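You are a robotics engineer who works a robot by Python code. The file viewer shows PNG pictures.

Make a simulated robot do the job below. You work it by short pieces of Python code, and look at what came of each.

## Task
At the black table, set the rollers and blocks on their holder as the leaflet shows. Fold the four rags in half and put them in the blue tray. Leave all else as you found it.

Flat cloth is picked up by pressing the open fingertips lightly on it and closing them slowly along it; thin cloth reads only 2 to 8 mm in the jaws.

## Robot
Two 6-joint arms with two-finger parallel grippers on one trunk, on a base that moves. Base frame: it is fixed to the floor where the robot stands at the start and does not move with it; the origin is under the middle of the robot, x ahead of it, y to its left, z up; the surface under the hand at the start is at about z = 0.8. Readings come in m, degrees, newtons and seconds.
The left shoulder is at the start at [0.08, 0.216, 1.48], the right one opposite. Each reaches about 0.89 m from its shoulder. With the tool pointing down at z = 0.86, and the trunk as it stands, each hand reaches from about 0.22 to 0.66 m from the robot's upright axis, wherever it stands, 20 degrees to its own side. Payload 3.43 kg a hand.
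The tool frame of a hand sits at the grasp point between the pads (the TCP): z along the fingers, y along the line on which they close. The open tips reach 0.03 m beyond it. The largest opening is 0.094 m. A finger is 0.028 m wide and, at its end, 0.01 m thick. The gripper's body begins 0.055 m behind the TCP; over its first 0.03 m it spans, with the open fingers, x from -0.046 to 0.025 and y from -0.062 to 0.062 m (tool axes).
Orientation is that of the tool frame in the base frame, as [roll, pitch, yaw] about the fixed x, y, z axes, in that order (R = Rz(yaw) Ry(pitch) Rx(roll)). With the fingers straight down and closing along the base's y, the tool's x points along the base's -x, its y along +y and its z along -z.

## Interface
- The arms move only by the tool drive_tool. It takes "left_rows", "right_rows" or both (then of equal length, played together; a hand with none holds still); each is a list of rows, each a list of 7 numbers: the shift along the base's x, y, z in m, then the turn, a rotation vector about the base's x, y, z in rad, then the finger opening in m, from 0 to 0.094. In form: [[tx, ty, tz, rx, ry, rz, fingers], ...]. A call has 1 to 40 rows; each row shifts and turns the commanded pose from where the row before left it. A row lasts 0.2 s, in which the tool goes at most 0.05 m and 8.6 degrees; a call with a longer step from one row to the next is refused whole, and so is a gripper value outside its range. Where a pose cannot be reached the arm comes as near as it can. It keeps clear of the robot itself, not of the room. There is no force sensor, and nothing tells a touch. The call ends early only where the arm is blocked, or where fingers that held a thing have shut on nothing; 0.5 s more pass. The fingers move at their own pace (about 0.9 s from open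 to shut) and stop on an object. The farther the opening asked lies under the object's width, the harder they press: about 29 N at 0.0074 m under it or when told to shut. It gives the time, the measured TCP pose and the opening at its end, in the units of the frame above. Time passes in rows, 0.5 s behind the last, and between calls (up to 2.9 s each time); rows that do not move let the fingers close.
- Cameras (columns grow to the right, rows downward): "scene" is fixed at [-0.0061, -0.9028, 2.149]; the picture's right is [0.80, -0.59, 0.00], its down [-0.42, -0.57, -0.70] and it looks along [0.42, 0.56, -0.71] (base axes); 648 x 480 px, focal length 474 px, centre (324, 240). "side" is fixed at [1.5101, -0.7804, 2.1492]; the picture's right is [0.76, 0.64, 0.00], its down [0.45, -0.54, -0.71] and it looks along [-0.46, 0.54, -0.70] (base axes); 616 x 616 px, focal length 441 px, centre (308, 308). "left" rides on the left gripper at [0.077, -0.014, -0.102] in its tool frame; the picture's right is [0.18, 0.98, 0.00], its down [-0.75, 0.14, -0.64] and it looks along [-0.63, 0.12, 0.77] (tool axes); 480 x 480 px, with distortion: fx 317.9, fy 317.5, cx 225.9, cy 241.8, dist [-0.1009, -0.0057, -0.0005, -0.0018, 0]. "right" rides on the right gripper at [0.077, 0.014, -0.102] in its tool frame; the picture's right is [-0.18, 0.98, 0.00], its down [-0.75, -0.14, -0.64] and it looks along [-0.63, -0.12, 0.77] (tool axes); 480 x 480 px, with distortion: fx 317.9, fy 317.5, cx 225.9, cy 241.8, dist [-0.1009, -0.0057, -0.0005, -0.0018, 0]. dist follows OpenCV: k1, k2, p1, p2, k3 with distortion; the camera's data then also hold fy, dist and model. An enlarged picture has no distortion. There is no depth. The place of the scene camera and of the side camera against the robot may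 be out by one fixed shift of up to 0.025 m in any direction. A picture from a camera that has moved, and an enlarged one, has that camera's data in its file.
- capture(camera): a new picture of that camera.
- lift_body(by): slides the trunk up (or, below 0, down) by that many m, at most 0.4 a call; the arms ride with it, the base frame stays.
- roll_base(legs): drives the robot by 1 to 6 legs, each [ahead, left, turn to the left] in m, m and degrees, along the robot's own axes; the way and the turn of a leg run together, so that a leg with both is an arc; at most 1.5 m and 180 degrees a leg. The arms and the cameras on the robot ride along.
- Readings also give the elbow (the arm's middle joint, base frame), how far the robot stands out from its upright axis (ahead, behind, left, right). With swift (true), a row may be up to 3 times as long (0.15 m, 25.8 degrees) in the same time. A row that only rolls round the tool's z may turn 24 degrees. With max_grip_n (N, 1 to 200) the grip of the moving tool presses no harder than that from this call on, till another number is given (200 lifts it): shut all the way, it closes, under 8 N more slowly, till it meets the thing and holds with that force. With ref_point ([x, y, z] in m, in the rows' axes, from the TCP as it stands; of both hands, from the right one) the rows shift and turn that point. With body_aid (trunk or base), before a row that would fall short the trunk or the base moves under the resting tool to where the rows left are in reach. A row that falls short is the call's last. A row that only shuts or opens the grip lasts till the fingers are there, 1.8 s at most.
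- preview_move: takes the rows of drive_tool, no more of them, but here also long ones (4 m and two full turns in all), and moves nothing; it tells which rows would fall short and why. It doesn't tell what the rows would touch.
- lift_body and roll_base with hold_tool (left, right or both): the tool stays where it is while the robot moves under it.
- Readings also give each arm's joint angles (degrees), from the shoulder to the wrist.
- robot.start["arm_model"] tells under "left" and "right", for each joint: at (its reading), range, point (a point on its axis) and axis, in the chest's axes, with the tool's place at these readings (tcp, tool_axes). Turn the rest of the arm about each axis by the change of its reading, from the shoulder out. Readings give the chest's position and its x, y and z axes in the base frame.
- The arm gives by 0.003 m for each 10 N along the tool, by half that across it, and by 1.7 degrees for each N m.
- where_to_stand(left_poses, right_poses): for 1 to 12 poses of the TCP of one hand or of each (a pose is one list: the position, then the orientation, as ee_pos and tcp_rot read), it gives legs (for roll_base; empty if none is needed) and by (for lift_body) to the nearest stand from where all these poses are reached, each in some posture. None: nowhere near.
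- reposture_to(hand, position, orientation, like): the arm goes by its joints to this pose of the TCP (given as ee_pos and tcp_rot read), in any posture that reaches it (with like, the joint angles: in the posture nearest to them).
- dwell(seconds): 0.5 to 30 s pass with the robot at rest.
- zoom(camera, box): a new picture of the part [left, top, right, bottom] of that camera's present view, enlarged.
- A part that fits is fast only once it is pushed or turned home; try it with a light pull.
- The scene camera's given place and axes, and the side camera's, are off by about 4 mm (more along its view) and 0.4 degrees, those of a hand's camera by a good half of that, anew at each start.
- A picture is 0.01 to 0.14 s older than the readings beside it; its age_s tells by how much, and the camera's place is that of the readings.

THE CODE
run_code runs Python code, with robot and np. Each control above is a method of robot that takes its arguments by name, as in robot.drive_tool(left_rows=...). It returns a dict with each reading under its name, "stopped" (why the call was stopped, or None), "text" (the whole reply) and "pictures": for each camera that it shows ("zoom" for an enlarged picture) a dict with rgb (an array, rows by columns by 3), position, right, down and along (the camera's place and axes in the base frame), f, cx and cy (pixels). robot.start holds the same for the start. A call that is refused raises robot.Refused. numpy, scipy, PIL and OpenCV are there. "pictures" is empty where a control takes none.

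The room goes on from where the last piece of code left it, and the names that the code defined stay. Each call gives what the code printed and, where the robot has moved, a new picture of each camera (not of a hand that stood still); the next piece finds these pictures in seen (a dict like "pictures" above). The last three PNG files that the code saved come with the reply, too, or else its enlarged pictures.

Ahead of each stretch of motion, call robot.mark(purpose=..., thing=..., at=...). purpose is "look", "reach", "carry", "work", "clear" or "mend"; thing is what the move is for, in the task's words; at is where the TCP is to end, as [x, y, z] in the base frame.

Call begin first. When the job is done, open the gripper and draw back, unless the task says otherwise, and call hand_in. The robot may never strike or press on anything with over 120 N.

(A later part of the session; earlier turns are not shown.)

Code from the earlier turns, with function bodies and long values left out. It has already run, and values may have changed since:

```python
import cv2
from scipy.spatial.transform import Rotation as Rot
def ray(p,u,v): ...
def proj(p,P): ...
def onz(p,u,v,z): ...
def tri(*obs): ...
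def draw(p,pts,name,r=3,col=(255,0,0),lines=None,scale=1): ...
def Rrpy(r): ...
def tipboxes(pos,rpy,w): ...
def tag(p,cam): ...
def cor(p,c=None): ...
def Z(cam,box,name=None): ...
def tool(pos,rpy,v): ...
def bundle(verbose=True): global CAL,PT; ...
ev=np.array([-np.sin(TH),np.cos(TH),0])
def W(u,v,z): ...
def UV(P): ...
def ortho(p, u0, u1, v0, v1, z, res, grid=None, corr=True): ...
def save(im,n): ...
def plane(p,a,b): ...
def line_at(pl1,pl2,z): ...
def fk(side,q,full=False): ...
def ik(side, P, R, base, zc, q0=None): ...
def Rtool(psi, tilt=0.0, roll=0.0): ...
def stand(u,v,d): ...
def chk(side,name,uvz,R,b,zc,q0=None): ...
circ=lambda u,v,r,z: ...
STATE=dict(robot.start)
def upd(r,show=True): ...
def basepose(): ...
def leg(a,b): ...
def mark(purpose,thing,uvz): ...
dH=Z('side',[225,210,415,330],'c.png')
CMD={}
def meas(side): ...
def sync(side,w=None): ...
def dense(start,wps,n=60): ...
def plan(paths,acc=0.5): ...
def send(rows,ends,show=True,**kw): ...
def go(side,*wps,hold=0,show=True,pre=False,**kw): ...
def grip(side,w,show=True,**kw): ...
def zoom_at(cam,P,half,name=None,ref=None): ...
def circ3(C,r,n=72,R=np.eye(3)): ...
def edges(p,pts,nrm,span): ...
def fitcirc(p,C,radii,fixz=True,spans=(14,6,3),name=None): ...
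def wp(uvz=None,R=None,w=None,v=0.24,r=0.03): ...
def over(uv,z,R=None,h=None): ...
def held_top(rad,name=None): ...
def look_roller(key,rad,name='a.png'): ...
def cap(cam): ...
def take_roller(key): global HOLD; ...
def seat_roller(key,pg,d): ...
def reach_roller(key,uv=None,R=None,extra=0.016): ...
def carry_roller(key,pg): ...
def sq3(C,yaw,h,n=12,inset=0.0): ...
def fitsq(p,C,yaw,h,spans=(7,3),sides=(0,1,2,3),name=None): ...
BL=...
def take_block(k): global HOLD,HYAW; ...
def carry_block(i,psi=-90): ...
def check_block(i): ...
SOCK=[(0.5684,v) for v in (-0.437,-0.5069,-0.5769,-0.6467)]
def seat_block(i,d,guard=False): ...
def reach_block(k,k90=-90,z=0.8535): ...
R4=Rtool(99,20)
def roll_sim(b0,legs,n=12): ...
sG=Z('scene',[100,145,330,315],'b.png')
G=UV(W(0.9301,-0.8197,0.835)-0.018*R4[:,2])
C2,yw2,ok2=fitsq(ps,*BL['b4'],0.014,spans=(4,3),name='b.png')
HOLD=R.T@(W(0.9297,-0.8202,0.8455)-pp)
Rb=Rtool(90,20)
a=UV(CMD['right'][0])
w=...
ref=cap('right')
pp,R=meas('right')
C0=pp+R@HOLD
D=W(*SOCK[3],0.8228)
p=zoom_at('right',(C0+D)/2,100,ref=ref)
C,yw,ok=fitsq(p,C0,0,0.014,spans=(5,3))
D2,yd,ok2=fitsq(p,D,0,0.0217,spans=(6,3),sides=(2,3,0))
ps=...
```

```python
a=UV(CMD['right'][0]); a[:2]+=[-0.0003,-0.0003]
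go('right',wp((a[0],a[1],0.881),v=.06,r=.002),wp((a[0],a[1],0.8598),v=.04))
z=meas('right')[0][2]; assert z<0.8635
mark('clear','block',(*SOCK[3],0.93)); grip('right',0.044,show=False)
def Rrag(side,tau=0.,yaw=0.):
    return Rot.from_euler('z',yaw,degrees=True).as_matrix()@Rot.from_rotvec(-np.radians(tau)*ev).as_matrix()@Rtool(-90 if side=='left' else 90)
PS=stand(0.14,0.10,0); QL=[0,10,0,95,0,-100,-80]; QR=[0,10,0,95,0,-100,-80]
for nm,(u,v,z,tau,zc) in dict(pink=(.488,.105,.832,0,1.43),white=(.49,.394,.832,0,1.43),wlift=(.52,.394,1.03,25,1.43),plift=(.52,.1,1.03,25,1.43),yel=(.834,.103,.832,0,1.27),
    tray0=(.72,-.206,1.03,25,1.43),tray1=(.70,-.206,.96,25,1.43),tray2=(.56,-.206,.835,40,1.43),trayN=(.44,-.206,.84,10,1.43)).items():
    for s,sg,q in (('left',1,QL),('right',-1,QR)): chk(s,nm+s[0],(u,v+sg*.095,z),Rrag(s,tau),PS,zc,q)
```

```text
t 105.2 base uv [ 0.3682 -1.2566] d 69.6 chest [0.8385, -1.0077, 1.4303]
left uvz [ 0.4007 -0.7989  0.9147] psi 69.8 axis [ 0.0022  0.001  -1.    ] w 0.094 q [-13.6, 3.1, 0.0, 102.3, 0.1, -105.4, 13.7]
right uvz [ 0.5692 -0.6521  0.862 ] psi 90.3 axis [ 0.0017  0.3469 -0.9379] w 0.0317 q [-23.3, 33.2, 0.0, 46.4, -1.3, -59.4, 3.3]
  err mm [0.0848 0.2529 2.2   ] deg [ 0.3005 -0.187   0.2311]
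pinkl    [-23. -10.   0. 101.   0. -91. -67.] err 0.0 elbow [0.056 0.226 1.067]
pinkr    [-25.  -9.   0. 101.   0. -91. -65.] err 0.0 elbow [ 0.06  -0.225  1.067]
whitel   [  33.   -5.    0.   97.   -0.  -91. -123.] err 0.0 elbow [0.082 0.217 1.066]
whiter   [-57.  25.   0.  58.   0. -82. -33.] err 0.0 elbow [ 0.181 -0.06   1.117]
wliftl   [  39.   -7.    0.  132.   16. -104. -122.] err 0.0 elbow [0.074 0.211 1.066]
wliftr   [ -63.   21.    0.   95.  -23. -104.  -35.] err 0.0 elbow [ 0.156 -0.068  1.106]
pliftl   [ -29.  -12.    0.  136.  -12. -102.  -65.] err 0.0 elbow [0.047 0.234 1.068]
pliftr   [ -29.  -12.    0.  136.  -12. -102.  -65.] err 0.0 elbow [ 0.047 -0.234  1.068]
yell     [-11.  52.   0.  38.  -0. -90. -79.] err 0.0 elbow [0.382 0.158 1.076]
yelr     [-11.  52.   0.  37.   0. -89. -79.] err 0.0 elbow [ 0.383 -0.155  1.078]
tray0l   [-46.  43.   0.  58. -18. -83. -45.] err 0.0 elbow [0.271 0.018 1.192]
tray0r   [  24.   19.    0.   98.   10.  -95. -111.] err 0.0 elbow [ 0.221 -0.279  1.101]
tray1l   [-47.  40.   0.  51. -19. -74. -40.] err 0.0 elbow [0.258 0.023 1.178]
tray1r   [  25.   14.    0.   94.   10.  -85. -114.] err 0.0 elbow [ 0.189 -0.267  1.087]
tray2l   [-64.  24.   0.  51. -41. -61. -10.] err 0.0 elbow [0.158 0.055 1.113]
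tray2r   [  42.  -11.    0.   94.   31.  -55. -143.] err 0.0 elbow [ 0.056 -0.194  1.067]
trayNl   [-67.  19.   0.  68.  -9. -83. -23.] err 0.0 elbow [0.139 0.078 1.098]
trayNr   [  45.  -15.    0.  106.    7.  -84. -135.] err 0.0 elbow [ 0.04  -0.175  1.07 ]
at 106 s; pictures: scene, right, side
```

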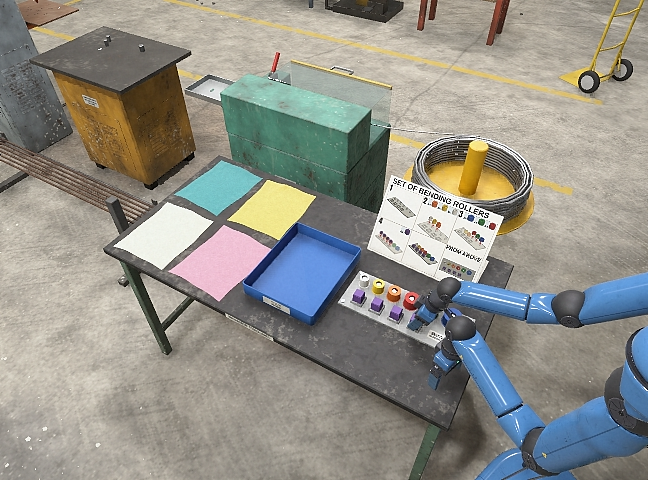

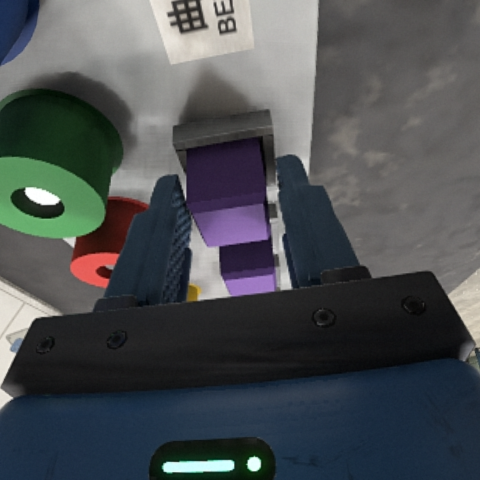

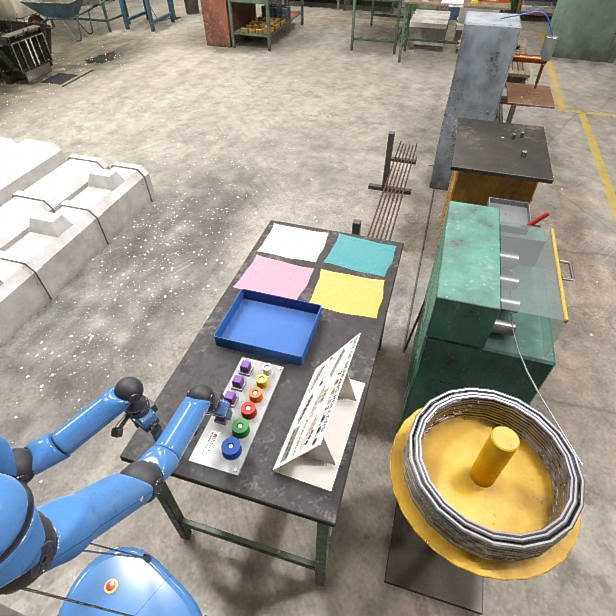

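```python
b=basepose(); hd=b[2]-23.5; buv=UV([b[0],b[1],0])[:2]
def rel(x,y): h=np.radians(hd); return (buv[0]+x*np.cos(h)-y*np.sin(h),buv[1]+x*np.sin(h)+y*np.cos(h))
sync('left'); a=UV(CMD['right'][0]); l=UV(CMD['left'][0])
wl=[wp((l[0],l[1]-0.01,0.925),r=.02),wp((*rel(.35,.095),0.94),Rrag('left',0,hd),w=0.06)]
wr=[wp((a[0],a[1]-0.006,0.925),r=.02),wp((*rel(.35,-.095),0.94),Rrag('right',0,hd),w=0.06)]
print(go('both',wl,wr,pre=True)); go('both',wl,wr)
p=Z('scene',[335,255,475,360],'a.png'); p=Z('side',[180,345,320,485],'b.png')
```

```text
every row is in reach
t 109.5 base uv [ 0.3682 -1.2566] d 69.6 chest [0.8382, -1.0068, 1.4302]
left uvz [ 0.4    -0.8957  0.9401] psi -20.5 axis [-0.0033  0.0012 -1.    ] w 0.0596 q [-24.2, -7.9, 0.0, 118.8, -0.1, -111.1, -66.1]
right uvz [ 0.5777 -0.9618  0.9392] psi 159.8 axis [-0.0004  0.0039 -1.    ] w 0.0587 q [-24.0, -8.2, 0.0, 118.9, 0.0, -110.6, -66.0]
  err mm [ 0.7138 -0.1723  0.1   ] deg [ 0.0697  0.1875 -0.2389]
  err mm [ 0.1368 -0.5049 -0.8   ] deg [0.2222 0.0247 0.0609]
at 109 s; pictures: scene, right, left, side, a.png, b.png
```

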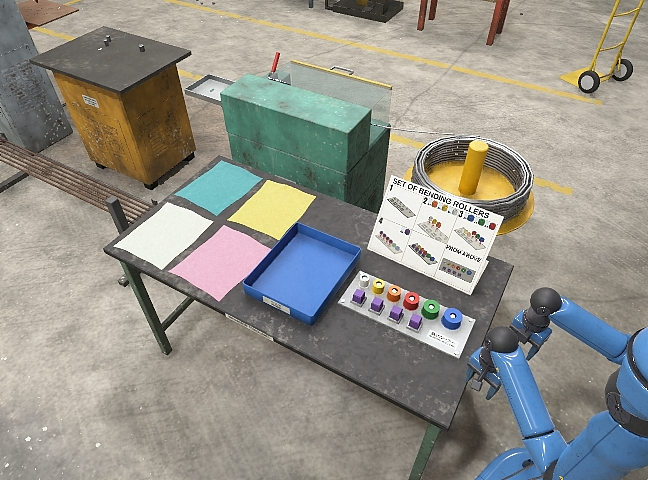

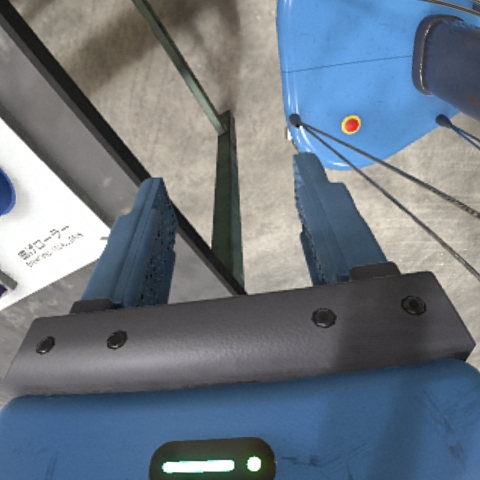

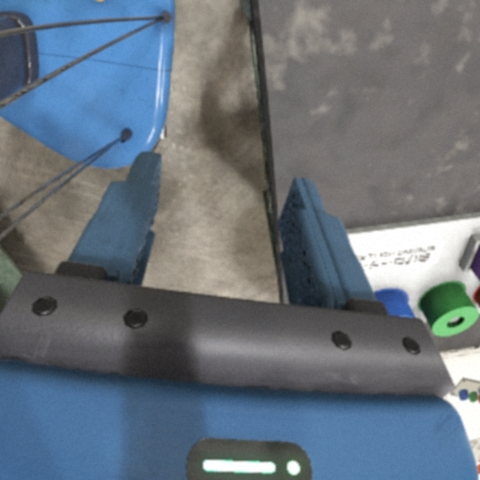

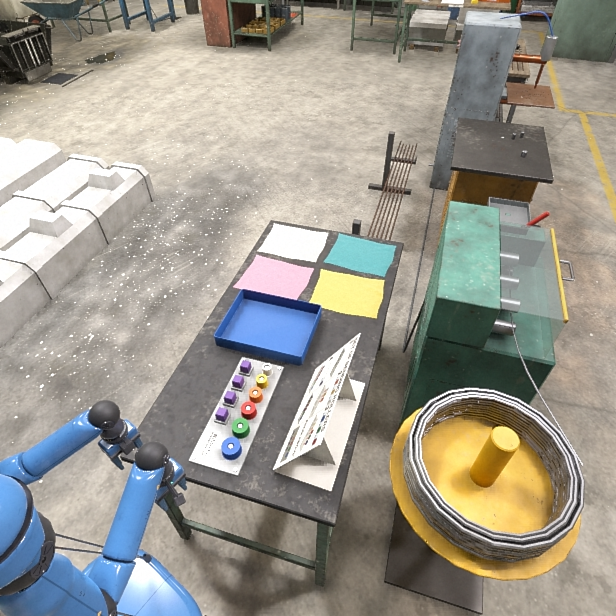

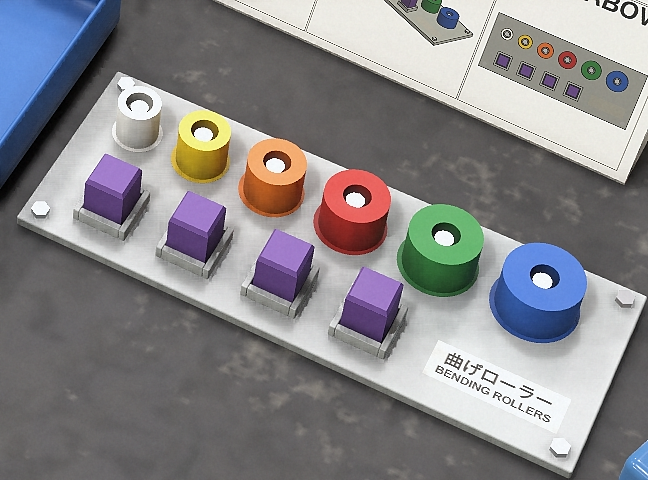

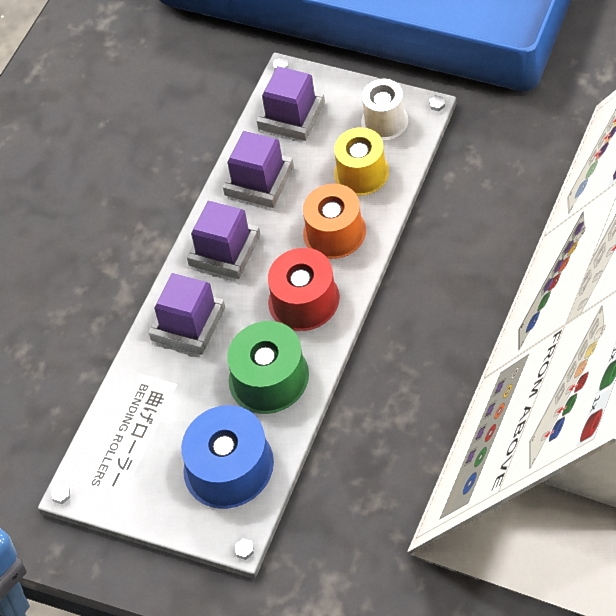

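```python
pl=dict(seen['left'],cam='left'); pr=dict(seen['right'],cam='right')
def torobot(P):
    b=basepose(); return Rot.from_euler('z',-b[2],degrees=True).apply(np.asarray(P)-[b[0],b[1],0])
X,e=tri((cor(pr),297,121),(cor(pl),167,17)); print('left anchor',torobot(X),e)
for z in (0.27,):
    print([torobot(onz(cor(pl),*x,z)) for x in [(126,134),(173,60),(160,150),(110,167),(38,50)]],[torobot(onz(cor(pr),*x,z)) for x in [(280,60),(300,155),(350,172),(415,60)]])
sT=Z('scene',[232,218,372,328],'a.png'); dT=Z('side',[205,270,335,400])
save(np.hstack([ortho(p,0.38,0.78,-0.37,-0.04,0.859,0.0006,0.02) for p in (sT,dT)]),'b.png')
save(np.hstack([ortho(p,0.31,1.01,-0.05,0.56,0.805,0.001,0.05) for p in (sG,dH)]),'c.png')
```

```text
left anchor [0.2232 0.1094 0.2864] [0.0034835366742076977, 0.0034835366742074236]
[array([ 0.1433, -0.1653,  0.27  ]), array([0.2451, 0.025 , 0.27  ]), array([ 0.2307, -0.1944,  0.27  ]), array([ 0.0997, -0.2655,  0.27  ]), array([-0.0597,  0.0071,  0.27  ])] [array([ 0.2455, -0.0289,  0.27  ]), array([0.2143, 0.2072, 0.27  ]), array([0.0803, 0.2794, 0.27  ]), array([-0.0635,  0.0098,  0.27  ])]
at 109 s; pictures: a.png, b.png, c.png
```

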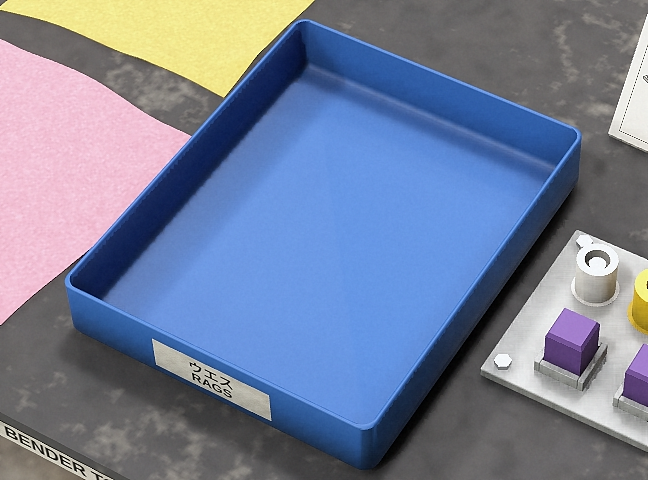

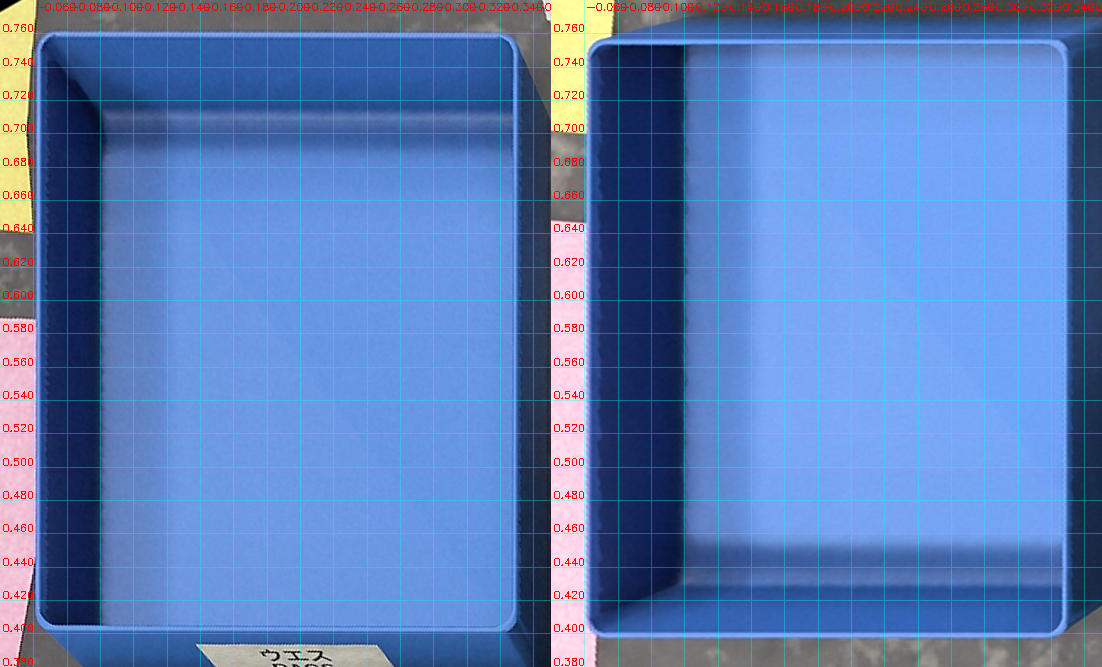

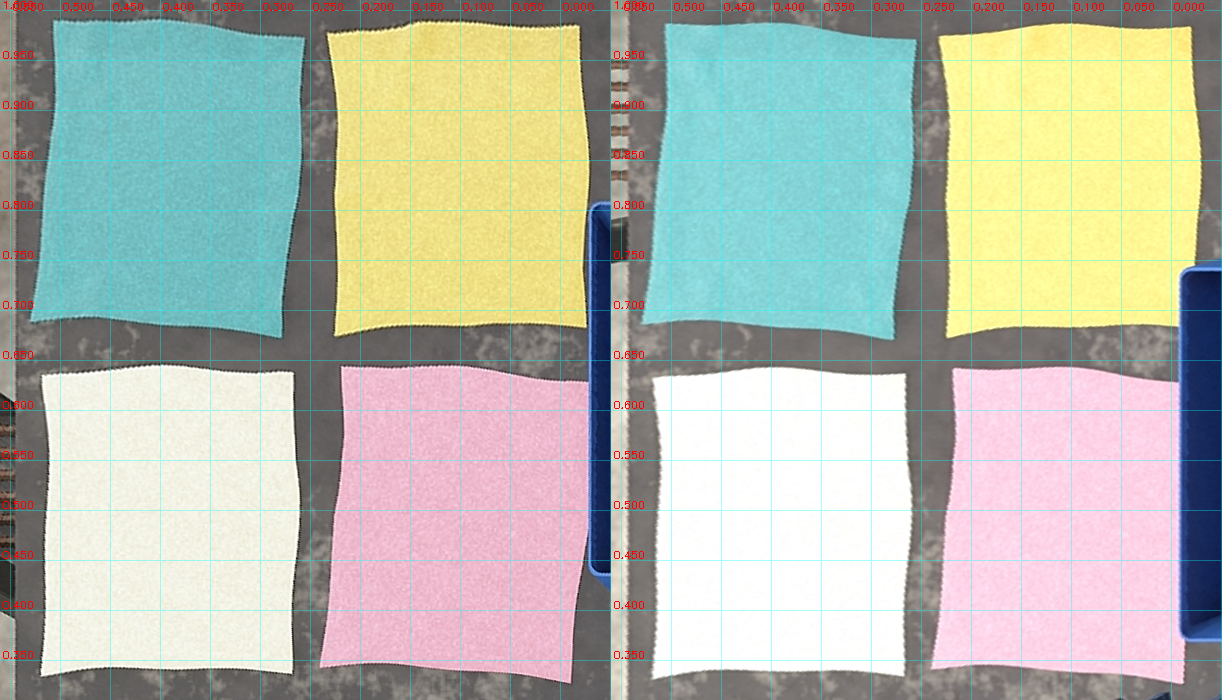

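```python
PS=stand(0.132,0.10,0)
way=[basepose(),stand(0.02,-1.19,45),stand(-0.10,-0.78,18),stand(0.10,0.04,1)]
way=[basepose(),stand(0.02,-1.19,45),stand(-0.10,-0.78,18),PS]
LEGS=[leg(a,b) for a,b in zip(way[:-1],way[1:])]; print(LEGS)
S=roll_sim(basepose(),LEGS); uv=UV(np.c_[S[:,:2],S[:,2]*0])[:,:2]
print('min to leg',np.linalg.norm(uv-[0.355,-0.835],axis=1).min(),'max u on long side',uv[24:,0].max()); print(np.round(uv[24:],3).tolist())
mark('reach','rag',(0.487,0.104,0.832))
upd(robot.roll_base(legs=LEGS)); sync('left'); sync('right'); print(STATE['stands out'])
```

```text
[[-0.13139224512618192, 0.33138862558921167, -24.733224294195455], [0.11294979128334291, 0.4161218951593598, -27.0], [0.36831880710904774, 0.8363078817225185, -18.0]]
min to leg 0.4227042006397042 max u on long side 0.13198019214004603
[[-0.1, -0.78], [-0.091, -0.704], [-0.081, -0.629], [-0.068, -0.554], [-0.054, -0.479], [-0.037, -0.405], [-0.019, -0.331], [0.002, -0.257], [0.024, -0.185], [0.048, -0.112], [0.074, -0.041], [0.102, 0.03], [0.132, 0.1]]
t 119.2 base uv [0.1343 0.1166] d -0.4 chest [0.0782, 0.1574, 1.4302]
left uvz [0.4855 0.2061 0.9407] psi -90.5 axis [ 0.0018  0.0017 -1.    ] w 0.0596 q [-24.2, -8.0, 0.0, 119.0, -0.1, -111.0, -66.0]
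right uvz [0.4848 0.0168 0.9397] psi 89.6 axis [ 0.0018  0.0035 -1.    ] w 0.0587 q [-24.0, -8.0, 0.0, 118.9, 0.0, -110.7, -65.9]
[0.4, 0.38, 0.36, 0.37]
at 119 s; pictures: scene, right, left, side
```

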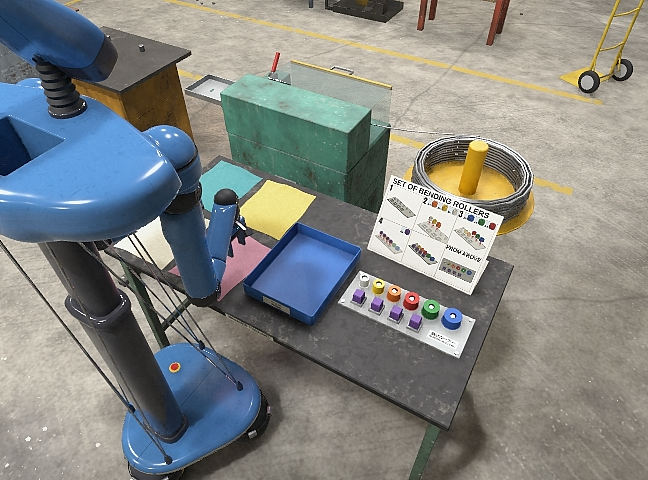

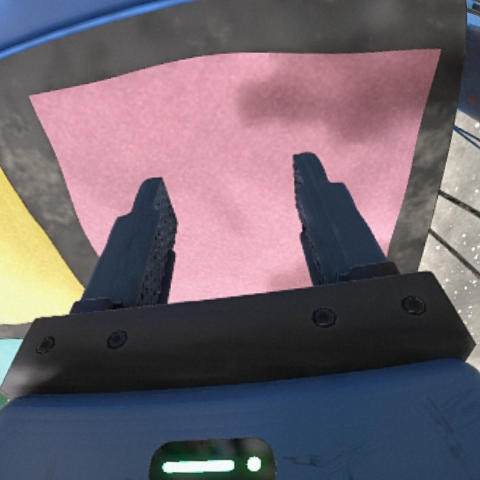

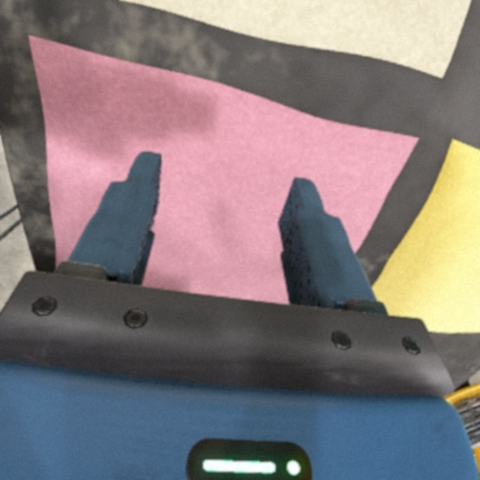

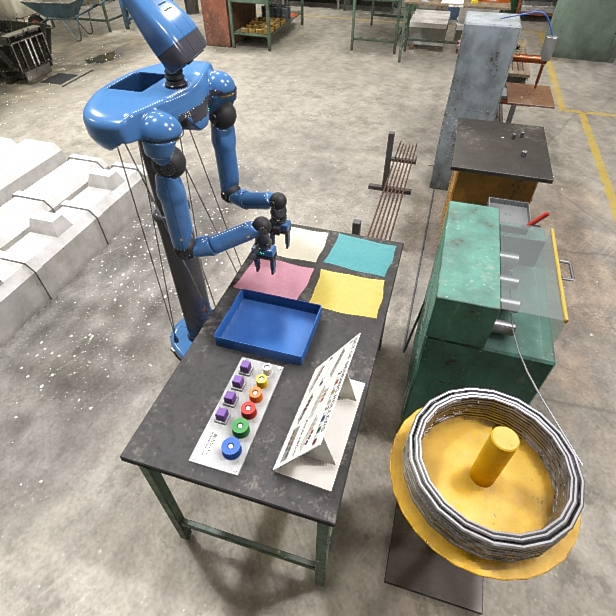

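```python
pl=cap('left'); pr=cap('right')
for p,x in ((pr,(29,95)),(pr,(441,48)),(pl,(28,36)),(pl,(419,138))): print(UV(onz(cor(p),*x,0.804)))
def mask_of(im,col):
    h=cv2.cvtColor(cv2.GaussianBlur(im,(0,0),1),cv2.COLOR_RGB2HSV).astype(int); H,S_,V=h[...,0],h[...,1],h[...,2]
    return {'pink':((H>150)|(H<4))&(S_>28)&(V>110),'yellow':(H>18)&(H<36)&(S_>70)&(V>110),'teal':(H>80)&(H<99)&(S_>55)&(V>90),'white':(S_<50)&(V>185)}[col]
def ragmask(p,col,box,z=0.805,res=0.001):
    im=ortho(p,*box,z,res); m=mask_of(im,col).astype(np.uint8); m=cv2.morphologyEx(m,cv2.MORPH_OPEN,np.ones((3,3),np.uint8))
    n,lab,stt,_=cv2.connectedComponentsWithStats(m); m=lab==1+np.argmax(stt[1:,4]); i,j=np.nonzero(m)
    return np.c_[box[1]-i*res,box[3]-j*res]
def pinch_points(X,c,yaw,s=0.097):
    a=np.radians(yaw); e1=np.array([np.cos(a),np.sin(a)]); e2=np.array([-np.sin(a),np.cos(a)]); x=(X-c)@e1; y=(X-c)@e2
    mid=np.mean([(x[abs(y-t)<.002].max()+x[abs(y-t)<.002].min())/2 for t in np.linspace(-.11,.11,9)])
    out={}
    for side,t in (('left',s),('right',-s)):
        sel=abs(y-t)<.01; m=(np.percentile(x[sel],99.8)+np.percentile(x[sel],0.2))/2; print(side,'mid',round(m,4),'mean mid',round(mid,4),'len',round(np.ptp(x[sel]),3))
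        out[side]=np.asarray(c)+m*e1+t*e2
    return out
RAG={'pink':((0.4848,0.1035),-3.7),'white':((0.485,0.3915),0.4),'yellow':((0.829,0.1015),1.8),'teal':((0.829,0.391),-3.9)}
PP={}
for col in RAG:
    c,yw=RAG[col]; X=ragmask(sG,col,(c[0]-.175,c[0]+.175,c[1]-.145,c[1]+.145),0.8055); PP[col]=pinch_points(X,np.array(c),yw); print(col,PP[col])
```

```text
[ 0.6268 -0.0329  0.804 ]
[ 0.329  -0.0113  0.804 ]
[0.3433 0.2394 0.804 ]
[0.6423 0.2178 0.804 ]
left mid 0.0027 mean mid 0.0046 len 0.303
right mid 0.0019 mean mid 0.0046 len 0.301
pink {'left': array([0.4937, 0.2001]), 'right': array([0.4804, 0.0066])}
left mid 0.0037 mean mid 0.0053 len 0.298
right mid 0.0024 mean mid 0.0053 len 0.298
white {'left': array([0.488 , 0.4885]), 'right': array([0.4881, 0.2945])}
left mid 0.0032 mean mid 0.0048 len 0.302
right mid 0.0019 mean mid 0.0048 len 0.302
yellow {'left': array([0.8292, 0.1986]), 'right': array([0.8339, 0.0046])}
left mid 0.0041 mean mid 0.0056 len 0.302
right mid 0.0029 mean mid 0.0056 len 0.301
teal {'left': array([0.8397, 0.4875]), 'right': array([0.8253, 0.294 ])}
at 119 s; pictures: none, as the robot has not moved
```

```python
def both(f): return [f(s) for s in ('left','right')]
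col='pink'; yw=RAG[col][1]
go('both',*both(lambda s:[wp((*PP[col][s],0.85),Rrag(s,0,yw),w=0.06,r=.01),wp((*PP[col][s],0.8315),v=.04)]))
a=Z('right',[110,90,350,330],'a.png'); b=Z('left',[110,90,350,330],'b.png')
```

```text
t 120.9 base uv [0.1345 0.1167] d -0.4 chest [0.0778, 0.1591, 1.4302]
left uvz [0.4938 0.2015 0.8319] psi -93.6 axis [-0.0002 -0.0035 -1.    ] w 0.0596 q [-24.4, -7.8, 0.0, 99.2, 0.1, -91.3, -68.9]
right uvz [0.4806 0.0075 0.8322] psi 86.4 axis [-0.0035  0.0002 -1.    ] w 0.0587 q [-22.5, -10.5, 0.0, 101.7, 0.1, -91.4, -64.3]
  err mm [0.0962 1.3815 0.4   ] deg [-0.1996  0.0127  0.1   ]
  err mm [0.2383 0.8823 0.7   ] deg [0.0127 0.1996 0.1   ]
at 121 s; pictures: scene, right, left, side, a.png, b.png
```

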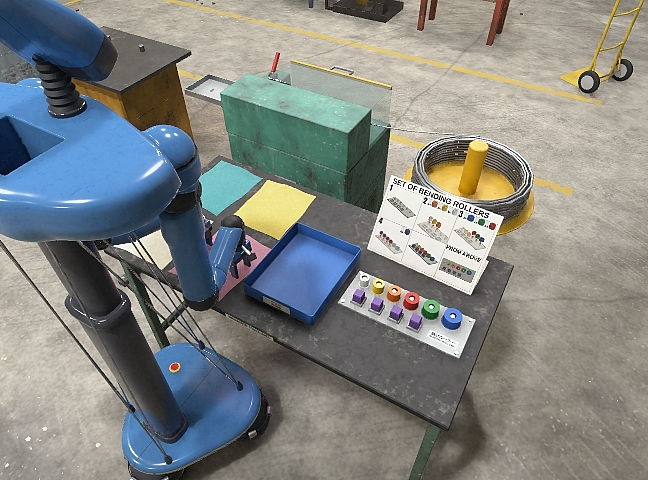

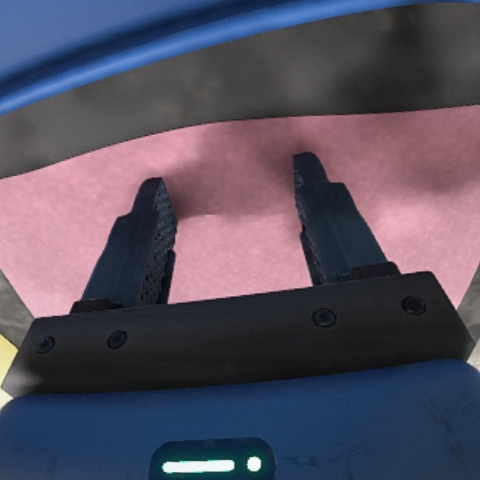

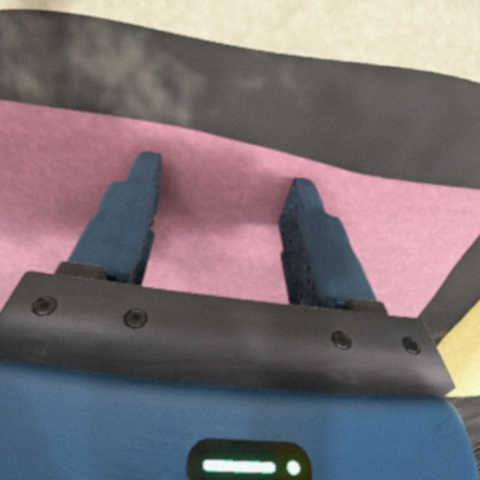

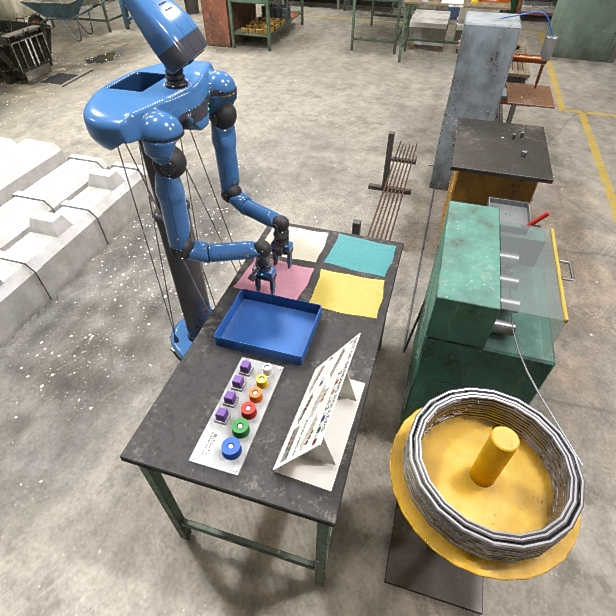

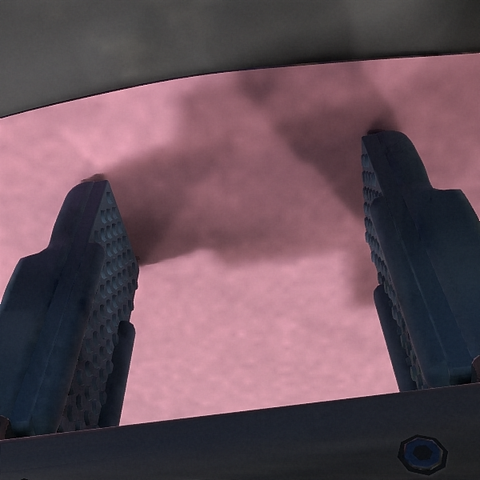

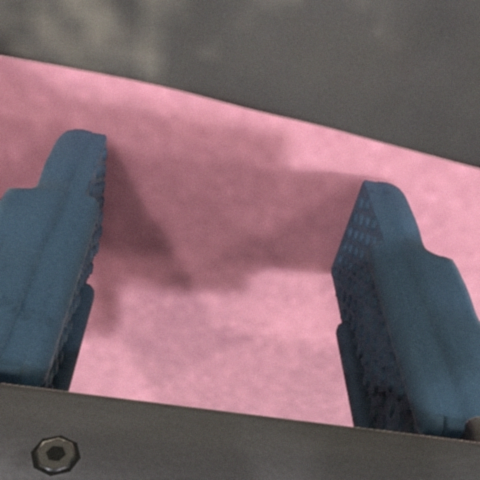

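```python
def pinch(dz=0.0,w0=0.06):
    ws=list(np.arange(w0-0.005,0.0125,-0.005))+[0.0]
    rows=([[0,0,dz,0,0,0,w0]] if dz else [])+[[0,0,-1e-5,0,0,0,float(w)] for w in ws]+[[0,0,0,0,0,0,0.0]]
    tot=sum(r[2] for r in rows)
    return send({s:rows for s in ('left','right')},{s:[CMD[s][0]+[0,0,tot],CMD[s][1],0.0] for s in ('left','right')},max_grip_n=25)
mark('work','rag',(0.487,0.104,0.831))
r=pinch(-0.0012)
p=Z('side',[225,235,325,335],'a.png'); p=Z('scene',[165,200,300,310],'b.png')
```

```text
t 124.3 base uv [0.1345 0.1167] d -0.4 chest [0.0773, 0.1588, 1.4302]
left uvz [0.4939 0.2007 0.8317] psi -93.5 axis [-0.0002 -0.0035 -1.    ] w 0.0094 q [-24.4, -7.7, 0.0, 99.1, 0.2, -91.3, -68.7]
right uvz [0.4807 0.0079 0.832 ] psi 86.6 axis [ 0.0018  0.0016 -1.    ] w 0.0027 q [-22.5, -10.5, 0.0, 101.7, 0.1, -91.2, -64.4]
  err mm [0.1839 0.58   1.5   ] deg [-0.1996  0.0126  0.2   ]
  err mm [0.3061 1.289  1.8   ] deg [ 0.0936 -0.106   0.2999]
at 124 s; pictures: scene, right, left, side, a.png, b.png
```

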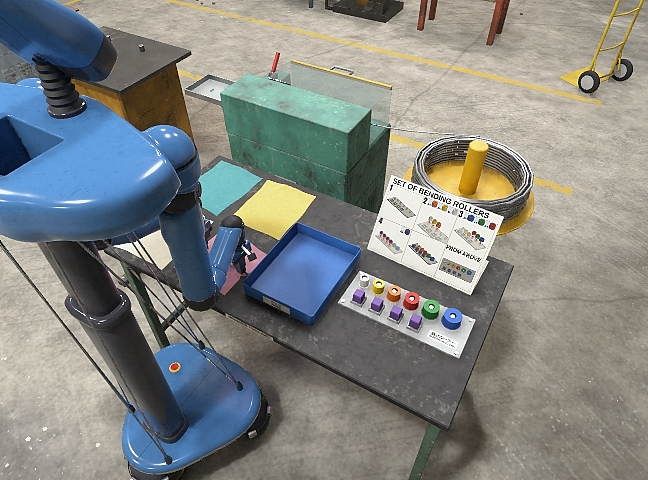

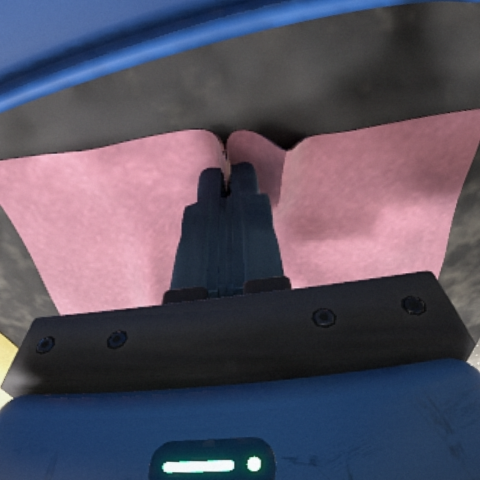

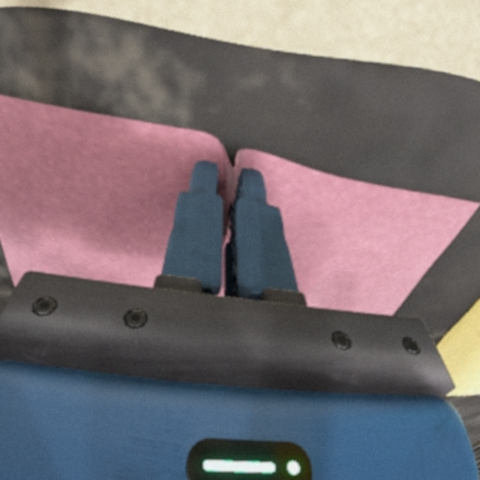

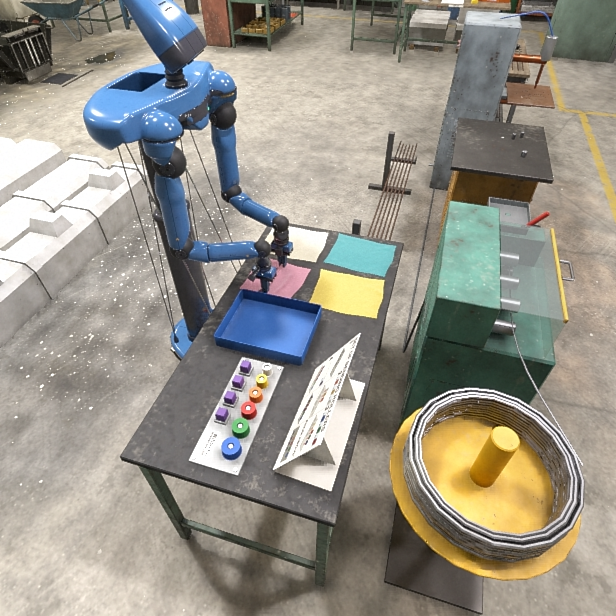

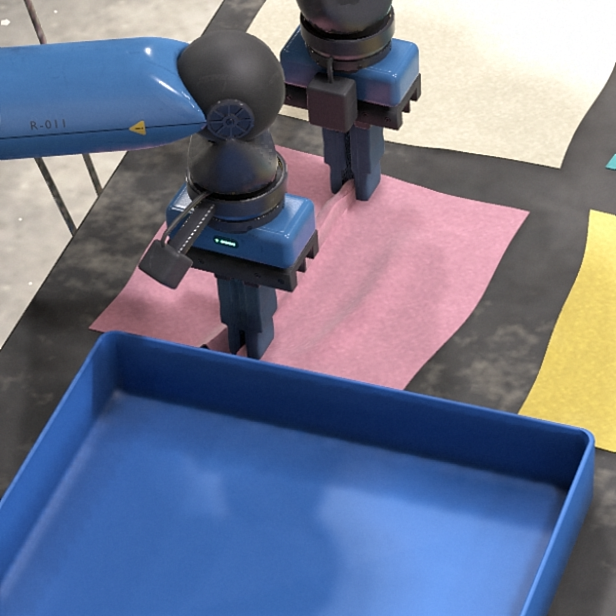

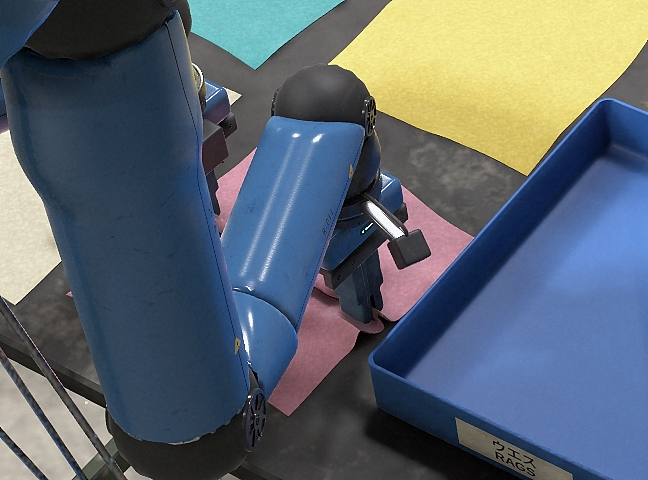

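```python
ps=Z('scene',[165,200,300,310]); pd=Z('side',[225,235,325,335])
print('near-right',UV(onz(cor(ps),290,414,0.804)),UV(onz(cor(pd),90,329,0.804)),'far-left',UV(onz(cor(pd),530,211,0.804)),'near-left',UV(onz(cor(ps),67,293,0.804)))
pr=Z('right',[0,0,480,480]); pl=Z('left',[0,0,480,480])
save(np.hstack([ortho(p,0.31,0.66,-0.06,0.26,0.804,0.0008,0.02) for p in (pd,cap('right'),cap('left'))]),'a.png')
a=Z('right',[160,100,320,260],'b.png'); b=Z('left',[150,110,310,270],'c.png')
```

```text
near-right [ 0.3612 -0.0098  0.804 ] [ 0.3596 -0.0109  0.804 ] far-left [0.6297 0.2102 0.804 ] near-left [0.3695 0.2387 0.804 ]
at 124 s; pictures: a.png, b.png, c.png
```

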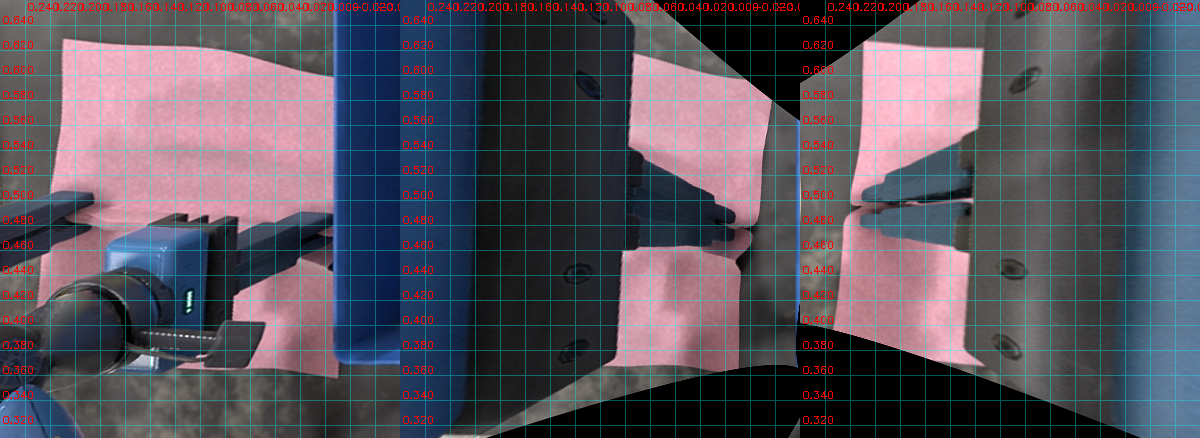

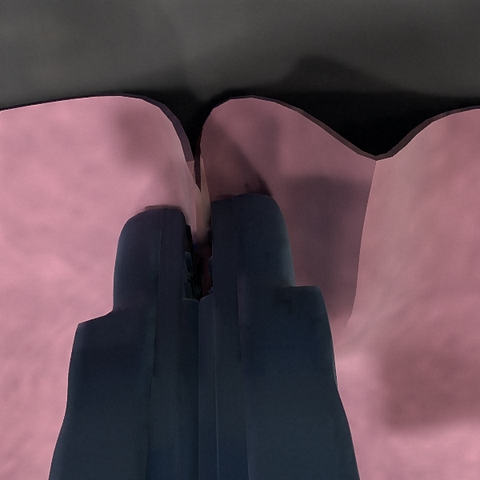

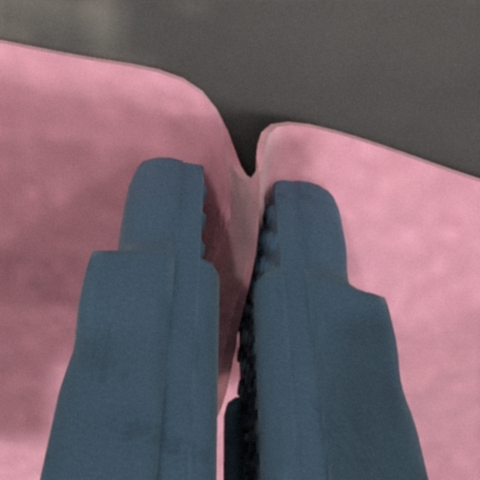

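```python
HALF=0.097
def pair(u,v,zt,tau=0.,yaw=0.,w=None,vel=0.15,r=0.03,half=None):
    half=HALF if half is None else half; a=np.radians(yaw); out={}
    for s,sg in (('left',1),('right',-1)):
        R=Rrag(s,tau,yaw); tip=W(u-sg*half*np.sin(a),v+sg*half*np.cos(a),zt)
        out[s]=wp(UV(tip-0.03*R[:,2]),R,w=w,v=vel,r=r)
    return out
def go2(*ps,**kw): return go('both',[p['left'] for p in ps],[p['right'] for p in ps],**kw)
def centre():
    t=[UV(CMD[s][0]+0.03*CMD[s][1][:,2]) for s in ('left','right')]; d=t[0]-t[1]
    return (t[0]+t[1])/2,np.degrees(np.arctan2(-d[0],d[1])),np.linalg.norm(d[:2])/2
c,yw,h=centre(); print(c,yw,h)
mark('work','rag',(0.52,0.104,1.02))
ps_=[pair(c[0],c[1],0.87,0,yw,vel=.08),pair(c[0]+.03,c[1],0.99,22,0,vel=.12)]
print(go2(*ps_,pre=True)); go2(*ps_)
p=Z('side',[225,210,345,330],'a.png'); p=Z('scene',[175,175,310,285],'b.png')
```

```text
[0.4871 0.1034 0.8002] -3.9336893682967147 0.09700080682137105
every row is in reach
t 127.0 base uv [0.1345 0.1167] d -0.4 chest [0.0782, 0.1592, 1.4301]
left uvz [0.5058 0.201  1.0181] psi -90.0 axis [ 0.373  -0.0016 -0.9278] w 0.0031 q [-30.8, -11.9, 0.0, 134.6, -11.4, -103.4, -63.3]
right uvz [0.5066 0.0077 1.0178] psi 90.1 axis [ 0.3762 -0.001  -0.9265] w 0.0027 q [-27.2, -13.1, 0.0, 135.5, -10.1, -102.3, -67.1]
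  err mm [-0.0254  0.6311  0.2845] deg [-0.1     0.1    -0.0001]
  err mm [ 0.7831  1.3805 -0.0155] deg [-0.0999 -0.1001  0.1001]
at 128 s; pictures: scene, right, left, side, a.png, b.png
```

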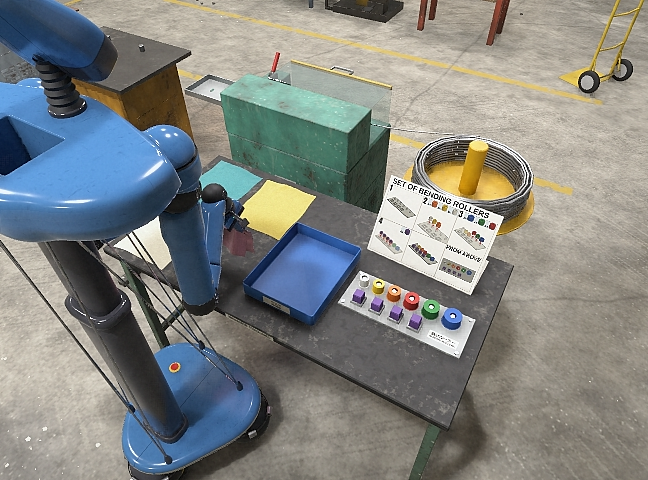

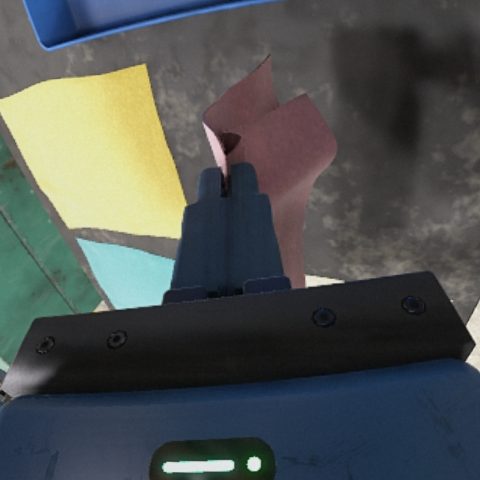

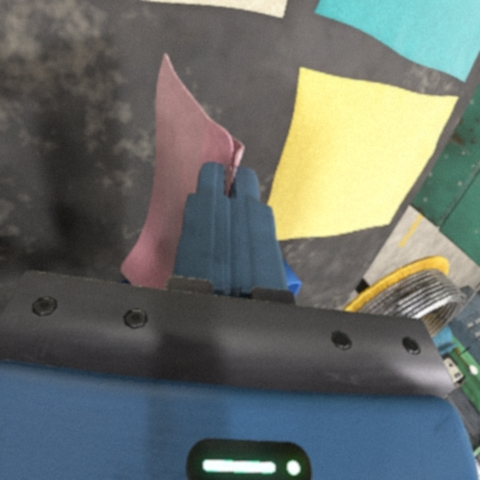

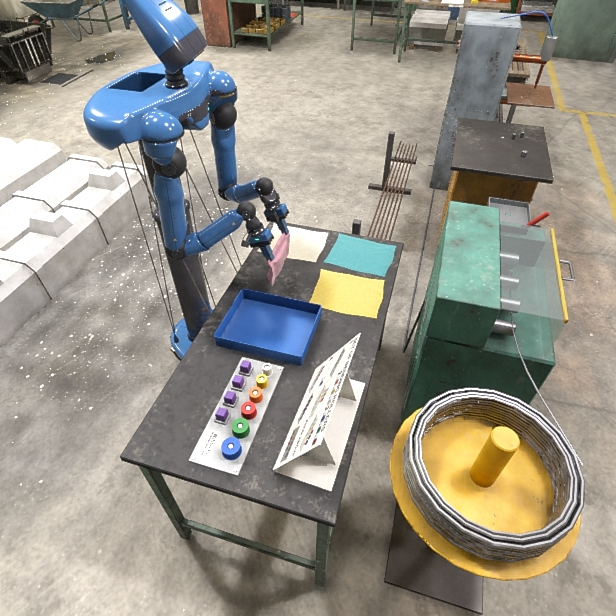

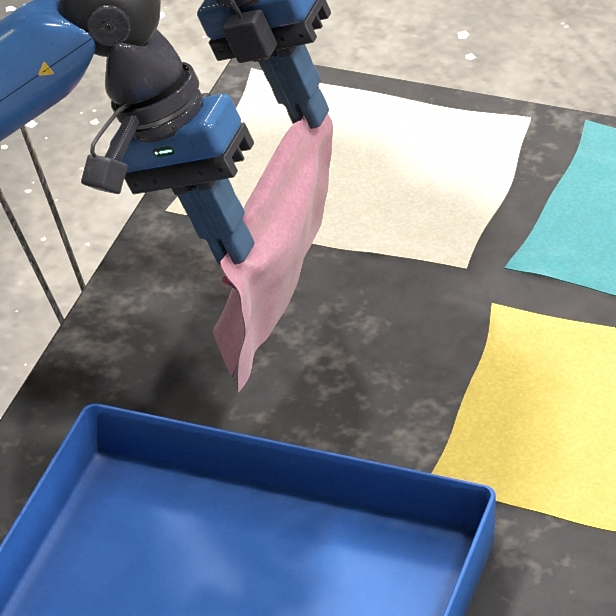

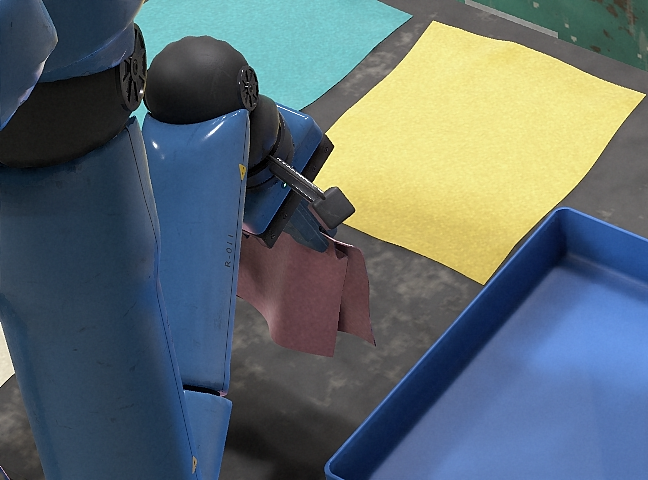

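```python
ps=Z('scene',[175,175,310,285]); pd=Z('side',[225,210,345,330]); pr=cap('right'); pl=cap('left')
for o in ([(ps,375,346),(pd,240,391),(pr,270,54)],[(ps,333,356),(pr,306,94)],[(ps,279,346),(pr,337,150)]):
    X,e=tri(*[(cor(p),u,v) for p,u,v in o]); print(UV(X),np.round(e,4))
o,dv=ray(cor(pl),165,54); print('left corner if under the hand',[UV(onz(cor(pl),165,54,z)) for z in (0.84,0.85,0.86)])
a=Z('right',[170,30,370,230],'a.png'); b=Z('left',[100,30,300,230],'b.png'); c_=Z('side',[250,220,320,290],'c.png')
```

```text
[ 0.5247 -0.0307  0.8762] [0.0013 0.001  0.0011]
[0.5052 0.0008 0.8634] [0. 0.]
[0.4807 0.0367 0.8799] [0.0009 0.0009]
left corner if under the hand [array([0.5209, 0.2263, 0.84  ]), array([0.5184, 0.2281, 0.85  ]), array([0.5159, 0.2299, 0.86  ])]
at 129 s; pictures: a.png, b.png, c.png
```

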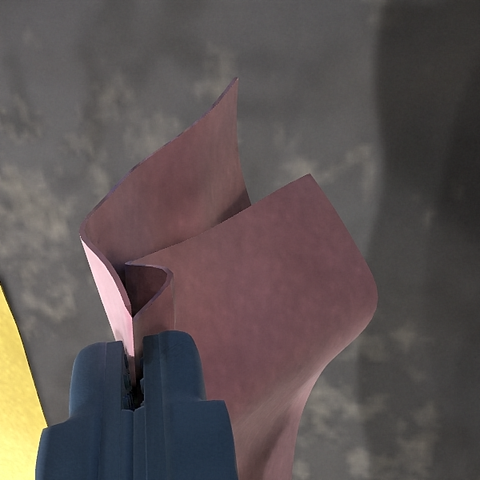

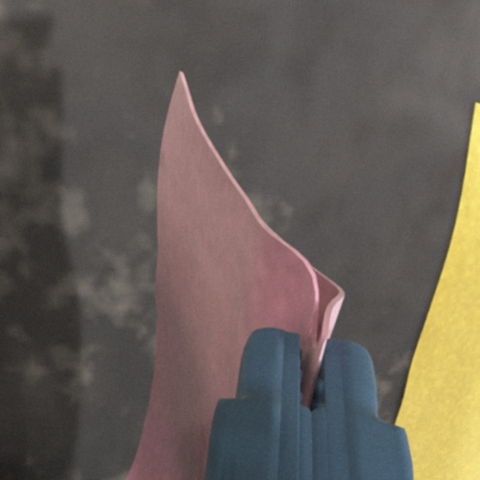

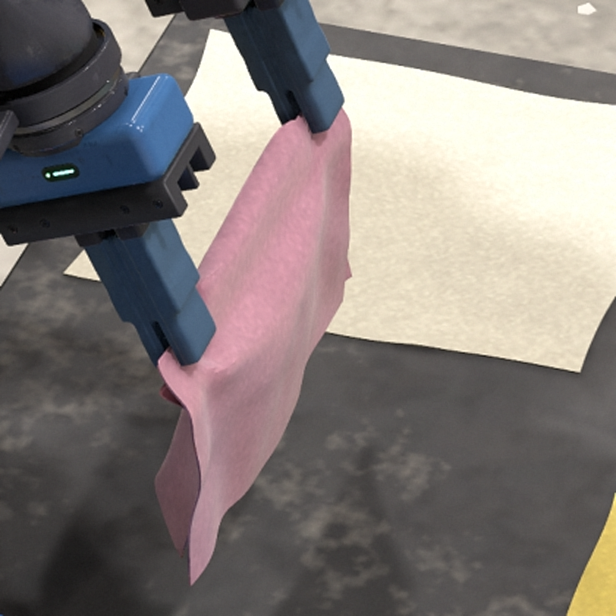

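```python
mark('carry','rag',(0.58,-0.202,0.84))
ps_=[pair(0.56,0.07,1.022,25,0,vel=.15,r=.04),pair(0.70,-0.17,1.022,30,0,vel=.18,r=.06),pair(0.728,-0.2015,1.008,32,0,vel=.1)]
print(go2(*ps_,pre=True)); go2(*ps_,hold=2)
pd=Z('side',[235,255,355,375],'a.png'); ps=Z('scene',[245,185,380,295],'b.png')
```

```text
every row is in reach
t 132.5 base uv [0.1344 0.1168] d -0.4 chest [0.0786, 0.159, 1.4302]
left uvz [ 0.7131 -0.1037  1.033 ] psi -89.8 axis [ 0.5284  0.0018 -0.849 ] w 0.0031 q [-47.8, 40.4, 0.0, 61.4, -23.6, -80.2, -42.1]
right uvz [ 0.7126 -0.2972  1.0333] psi 90.0 axis [ 0.5284  0.0015 -0.849 ] w 0.0027 q [26.3, 16.5, 0.0, 101.2, 13.8, -88.7, -113.4]
  err mm [ 0.9728  0.7575 -0.4414] deg [-0.0002  0.1     0.2   ]
  err mm [ 0.4934  1.3036 -0.1414] deg [0.1    0.1    0.0001]
at 133 s; pictures: scene, right, left, side, a.png, b.png
```

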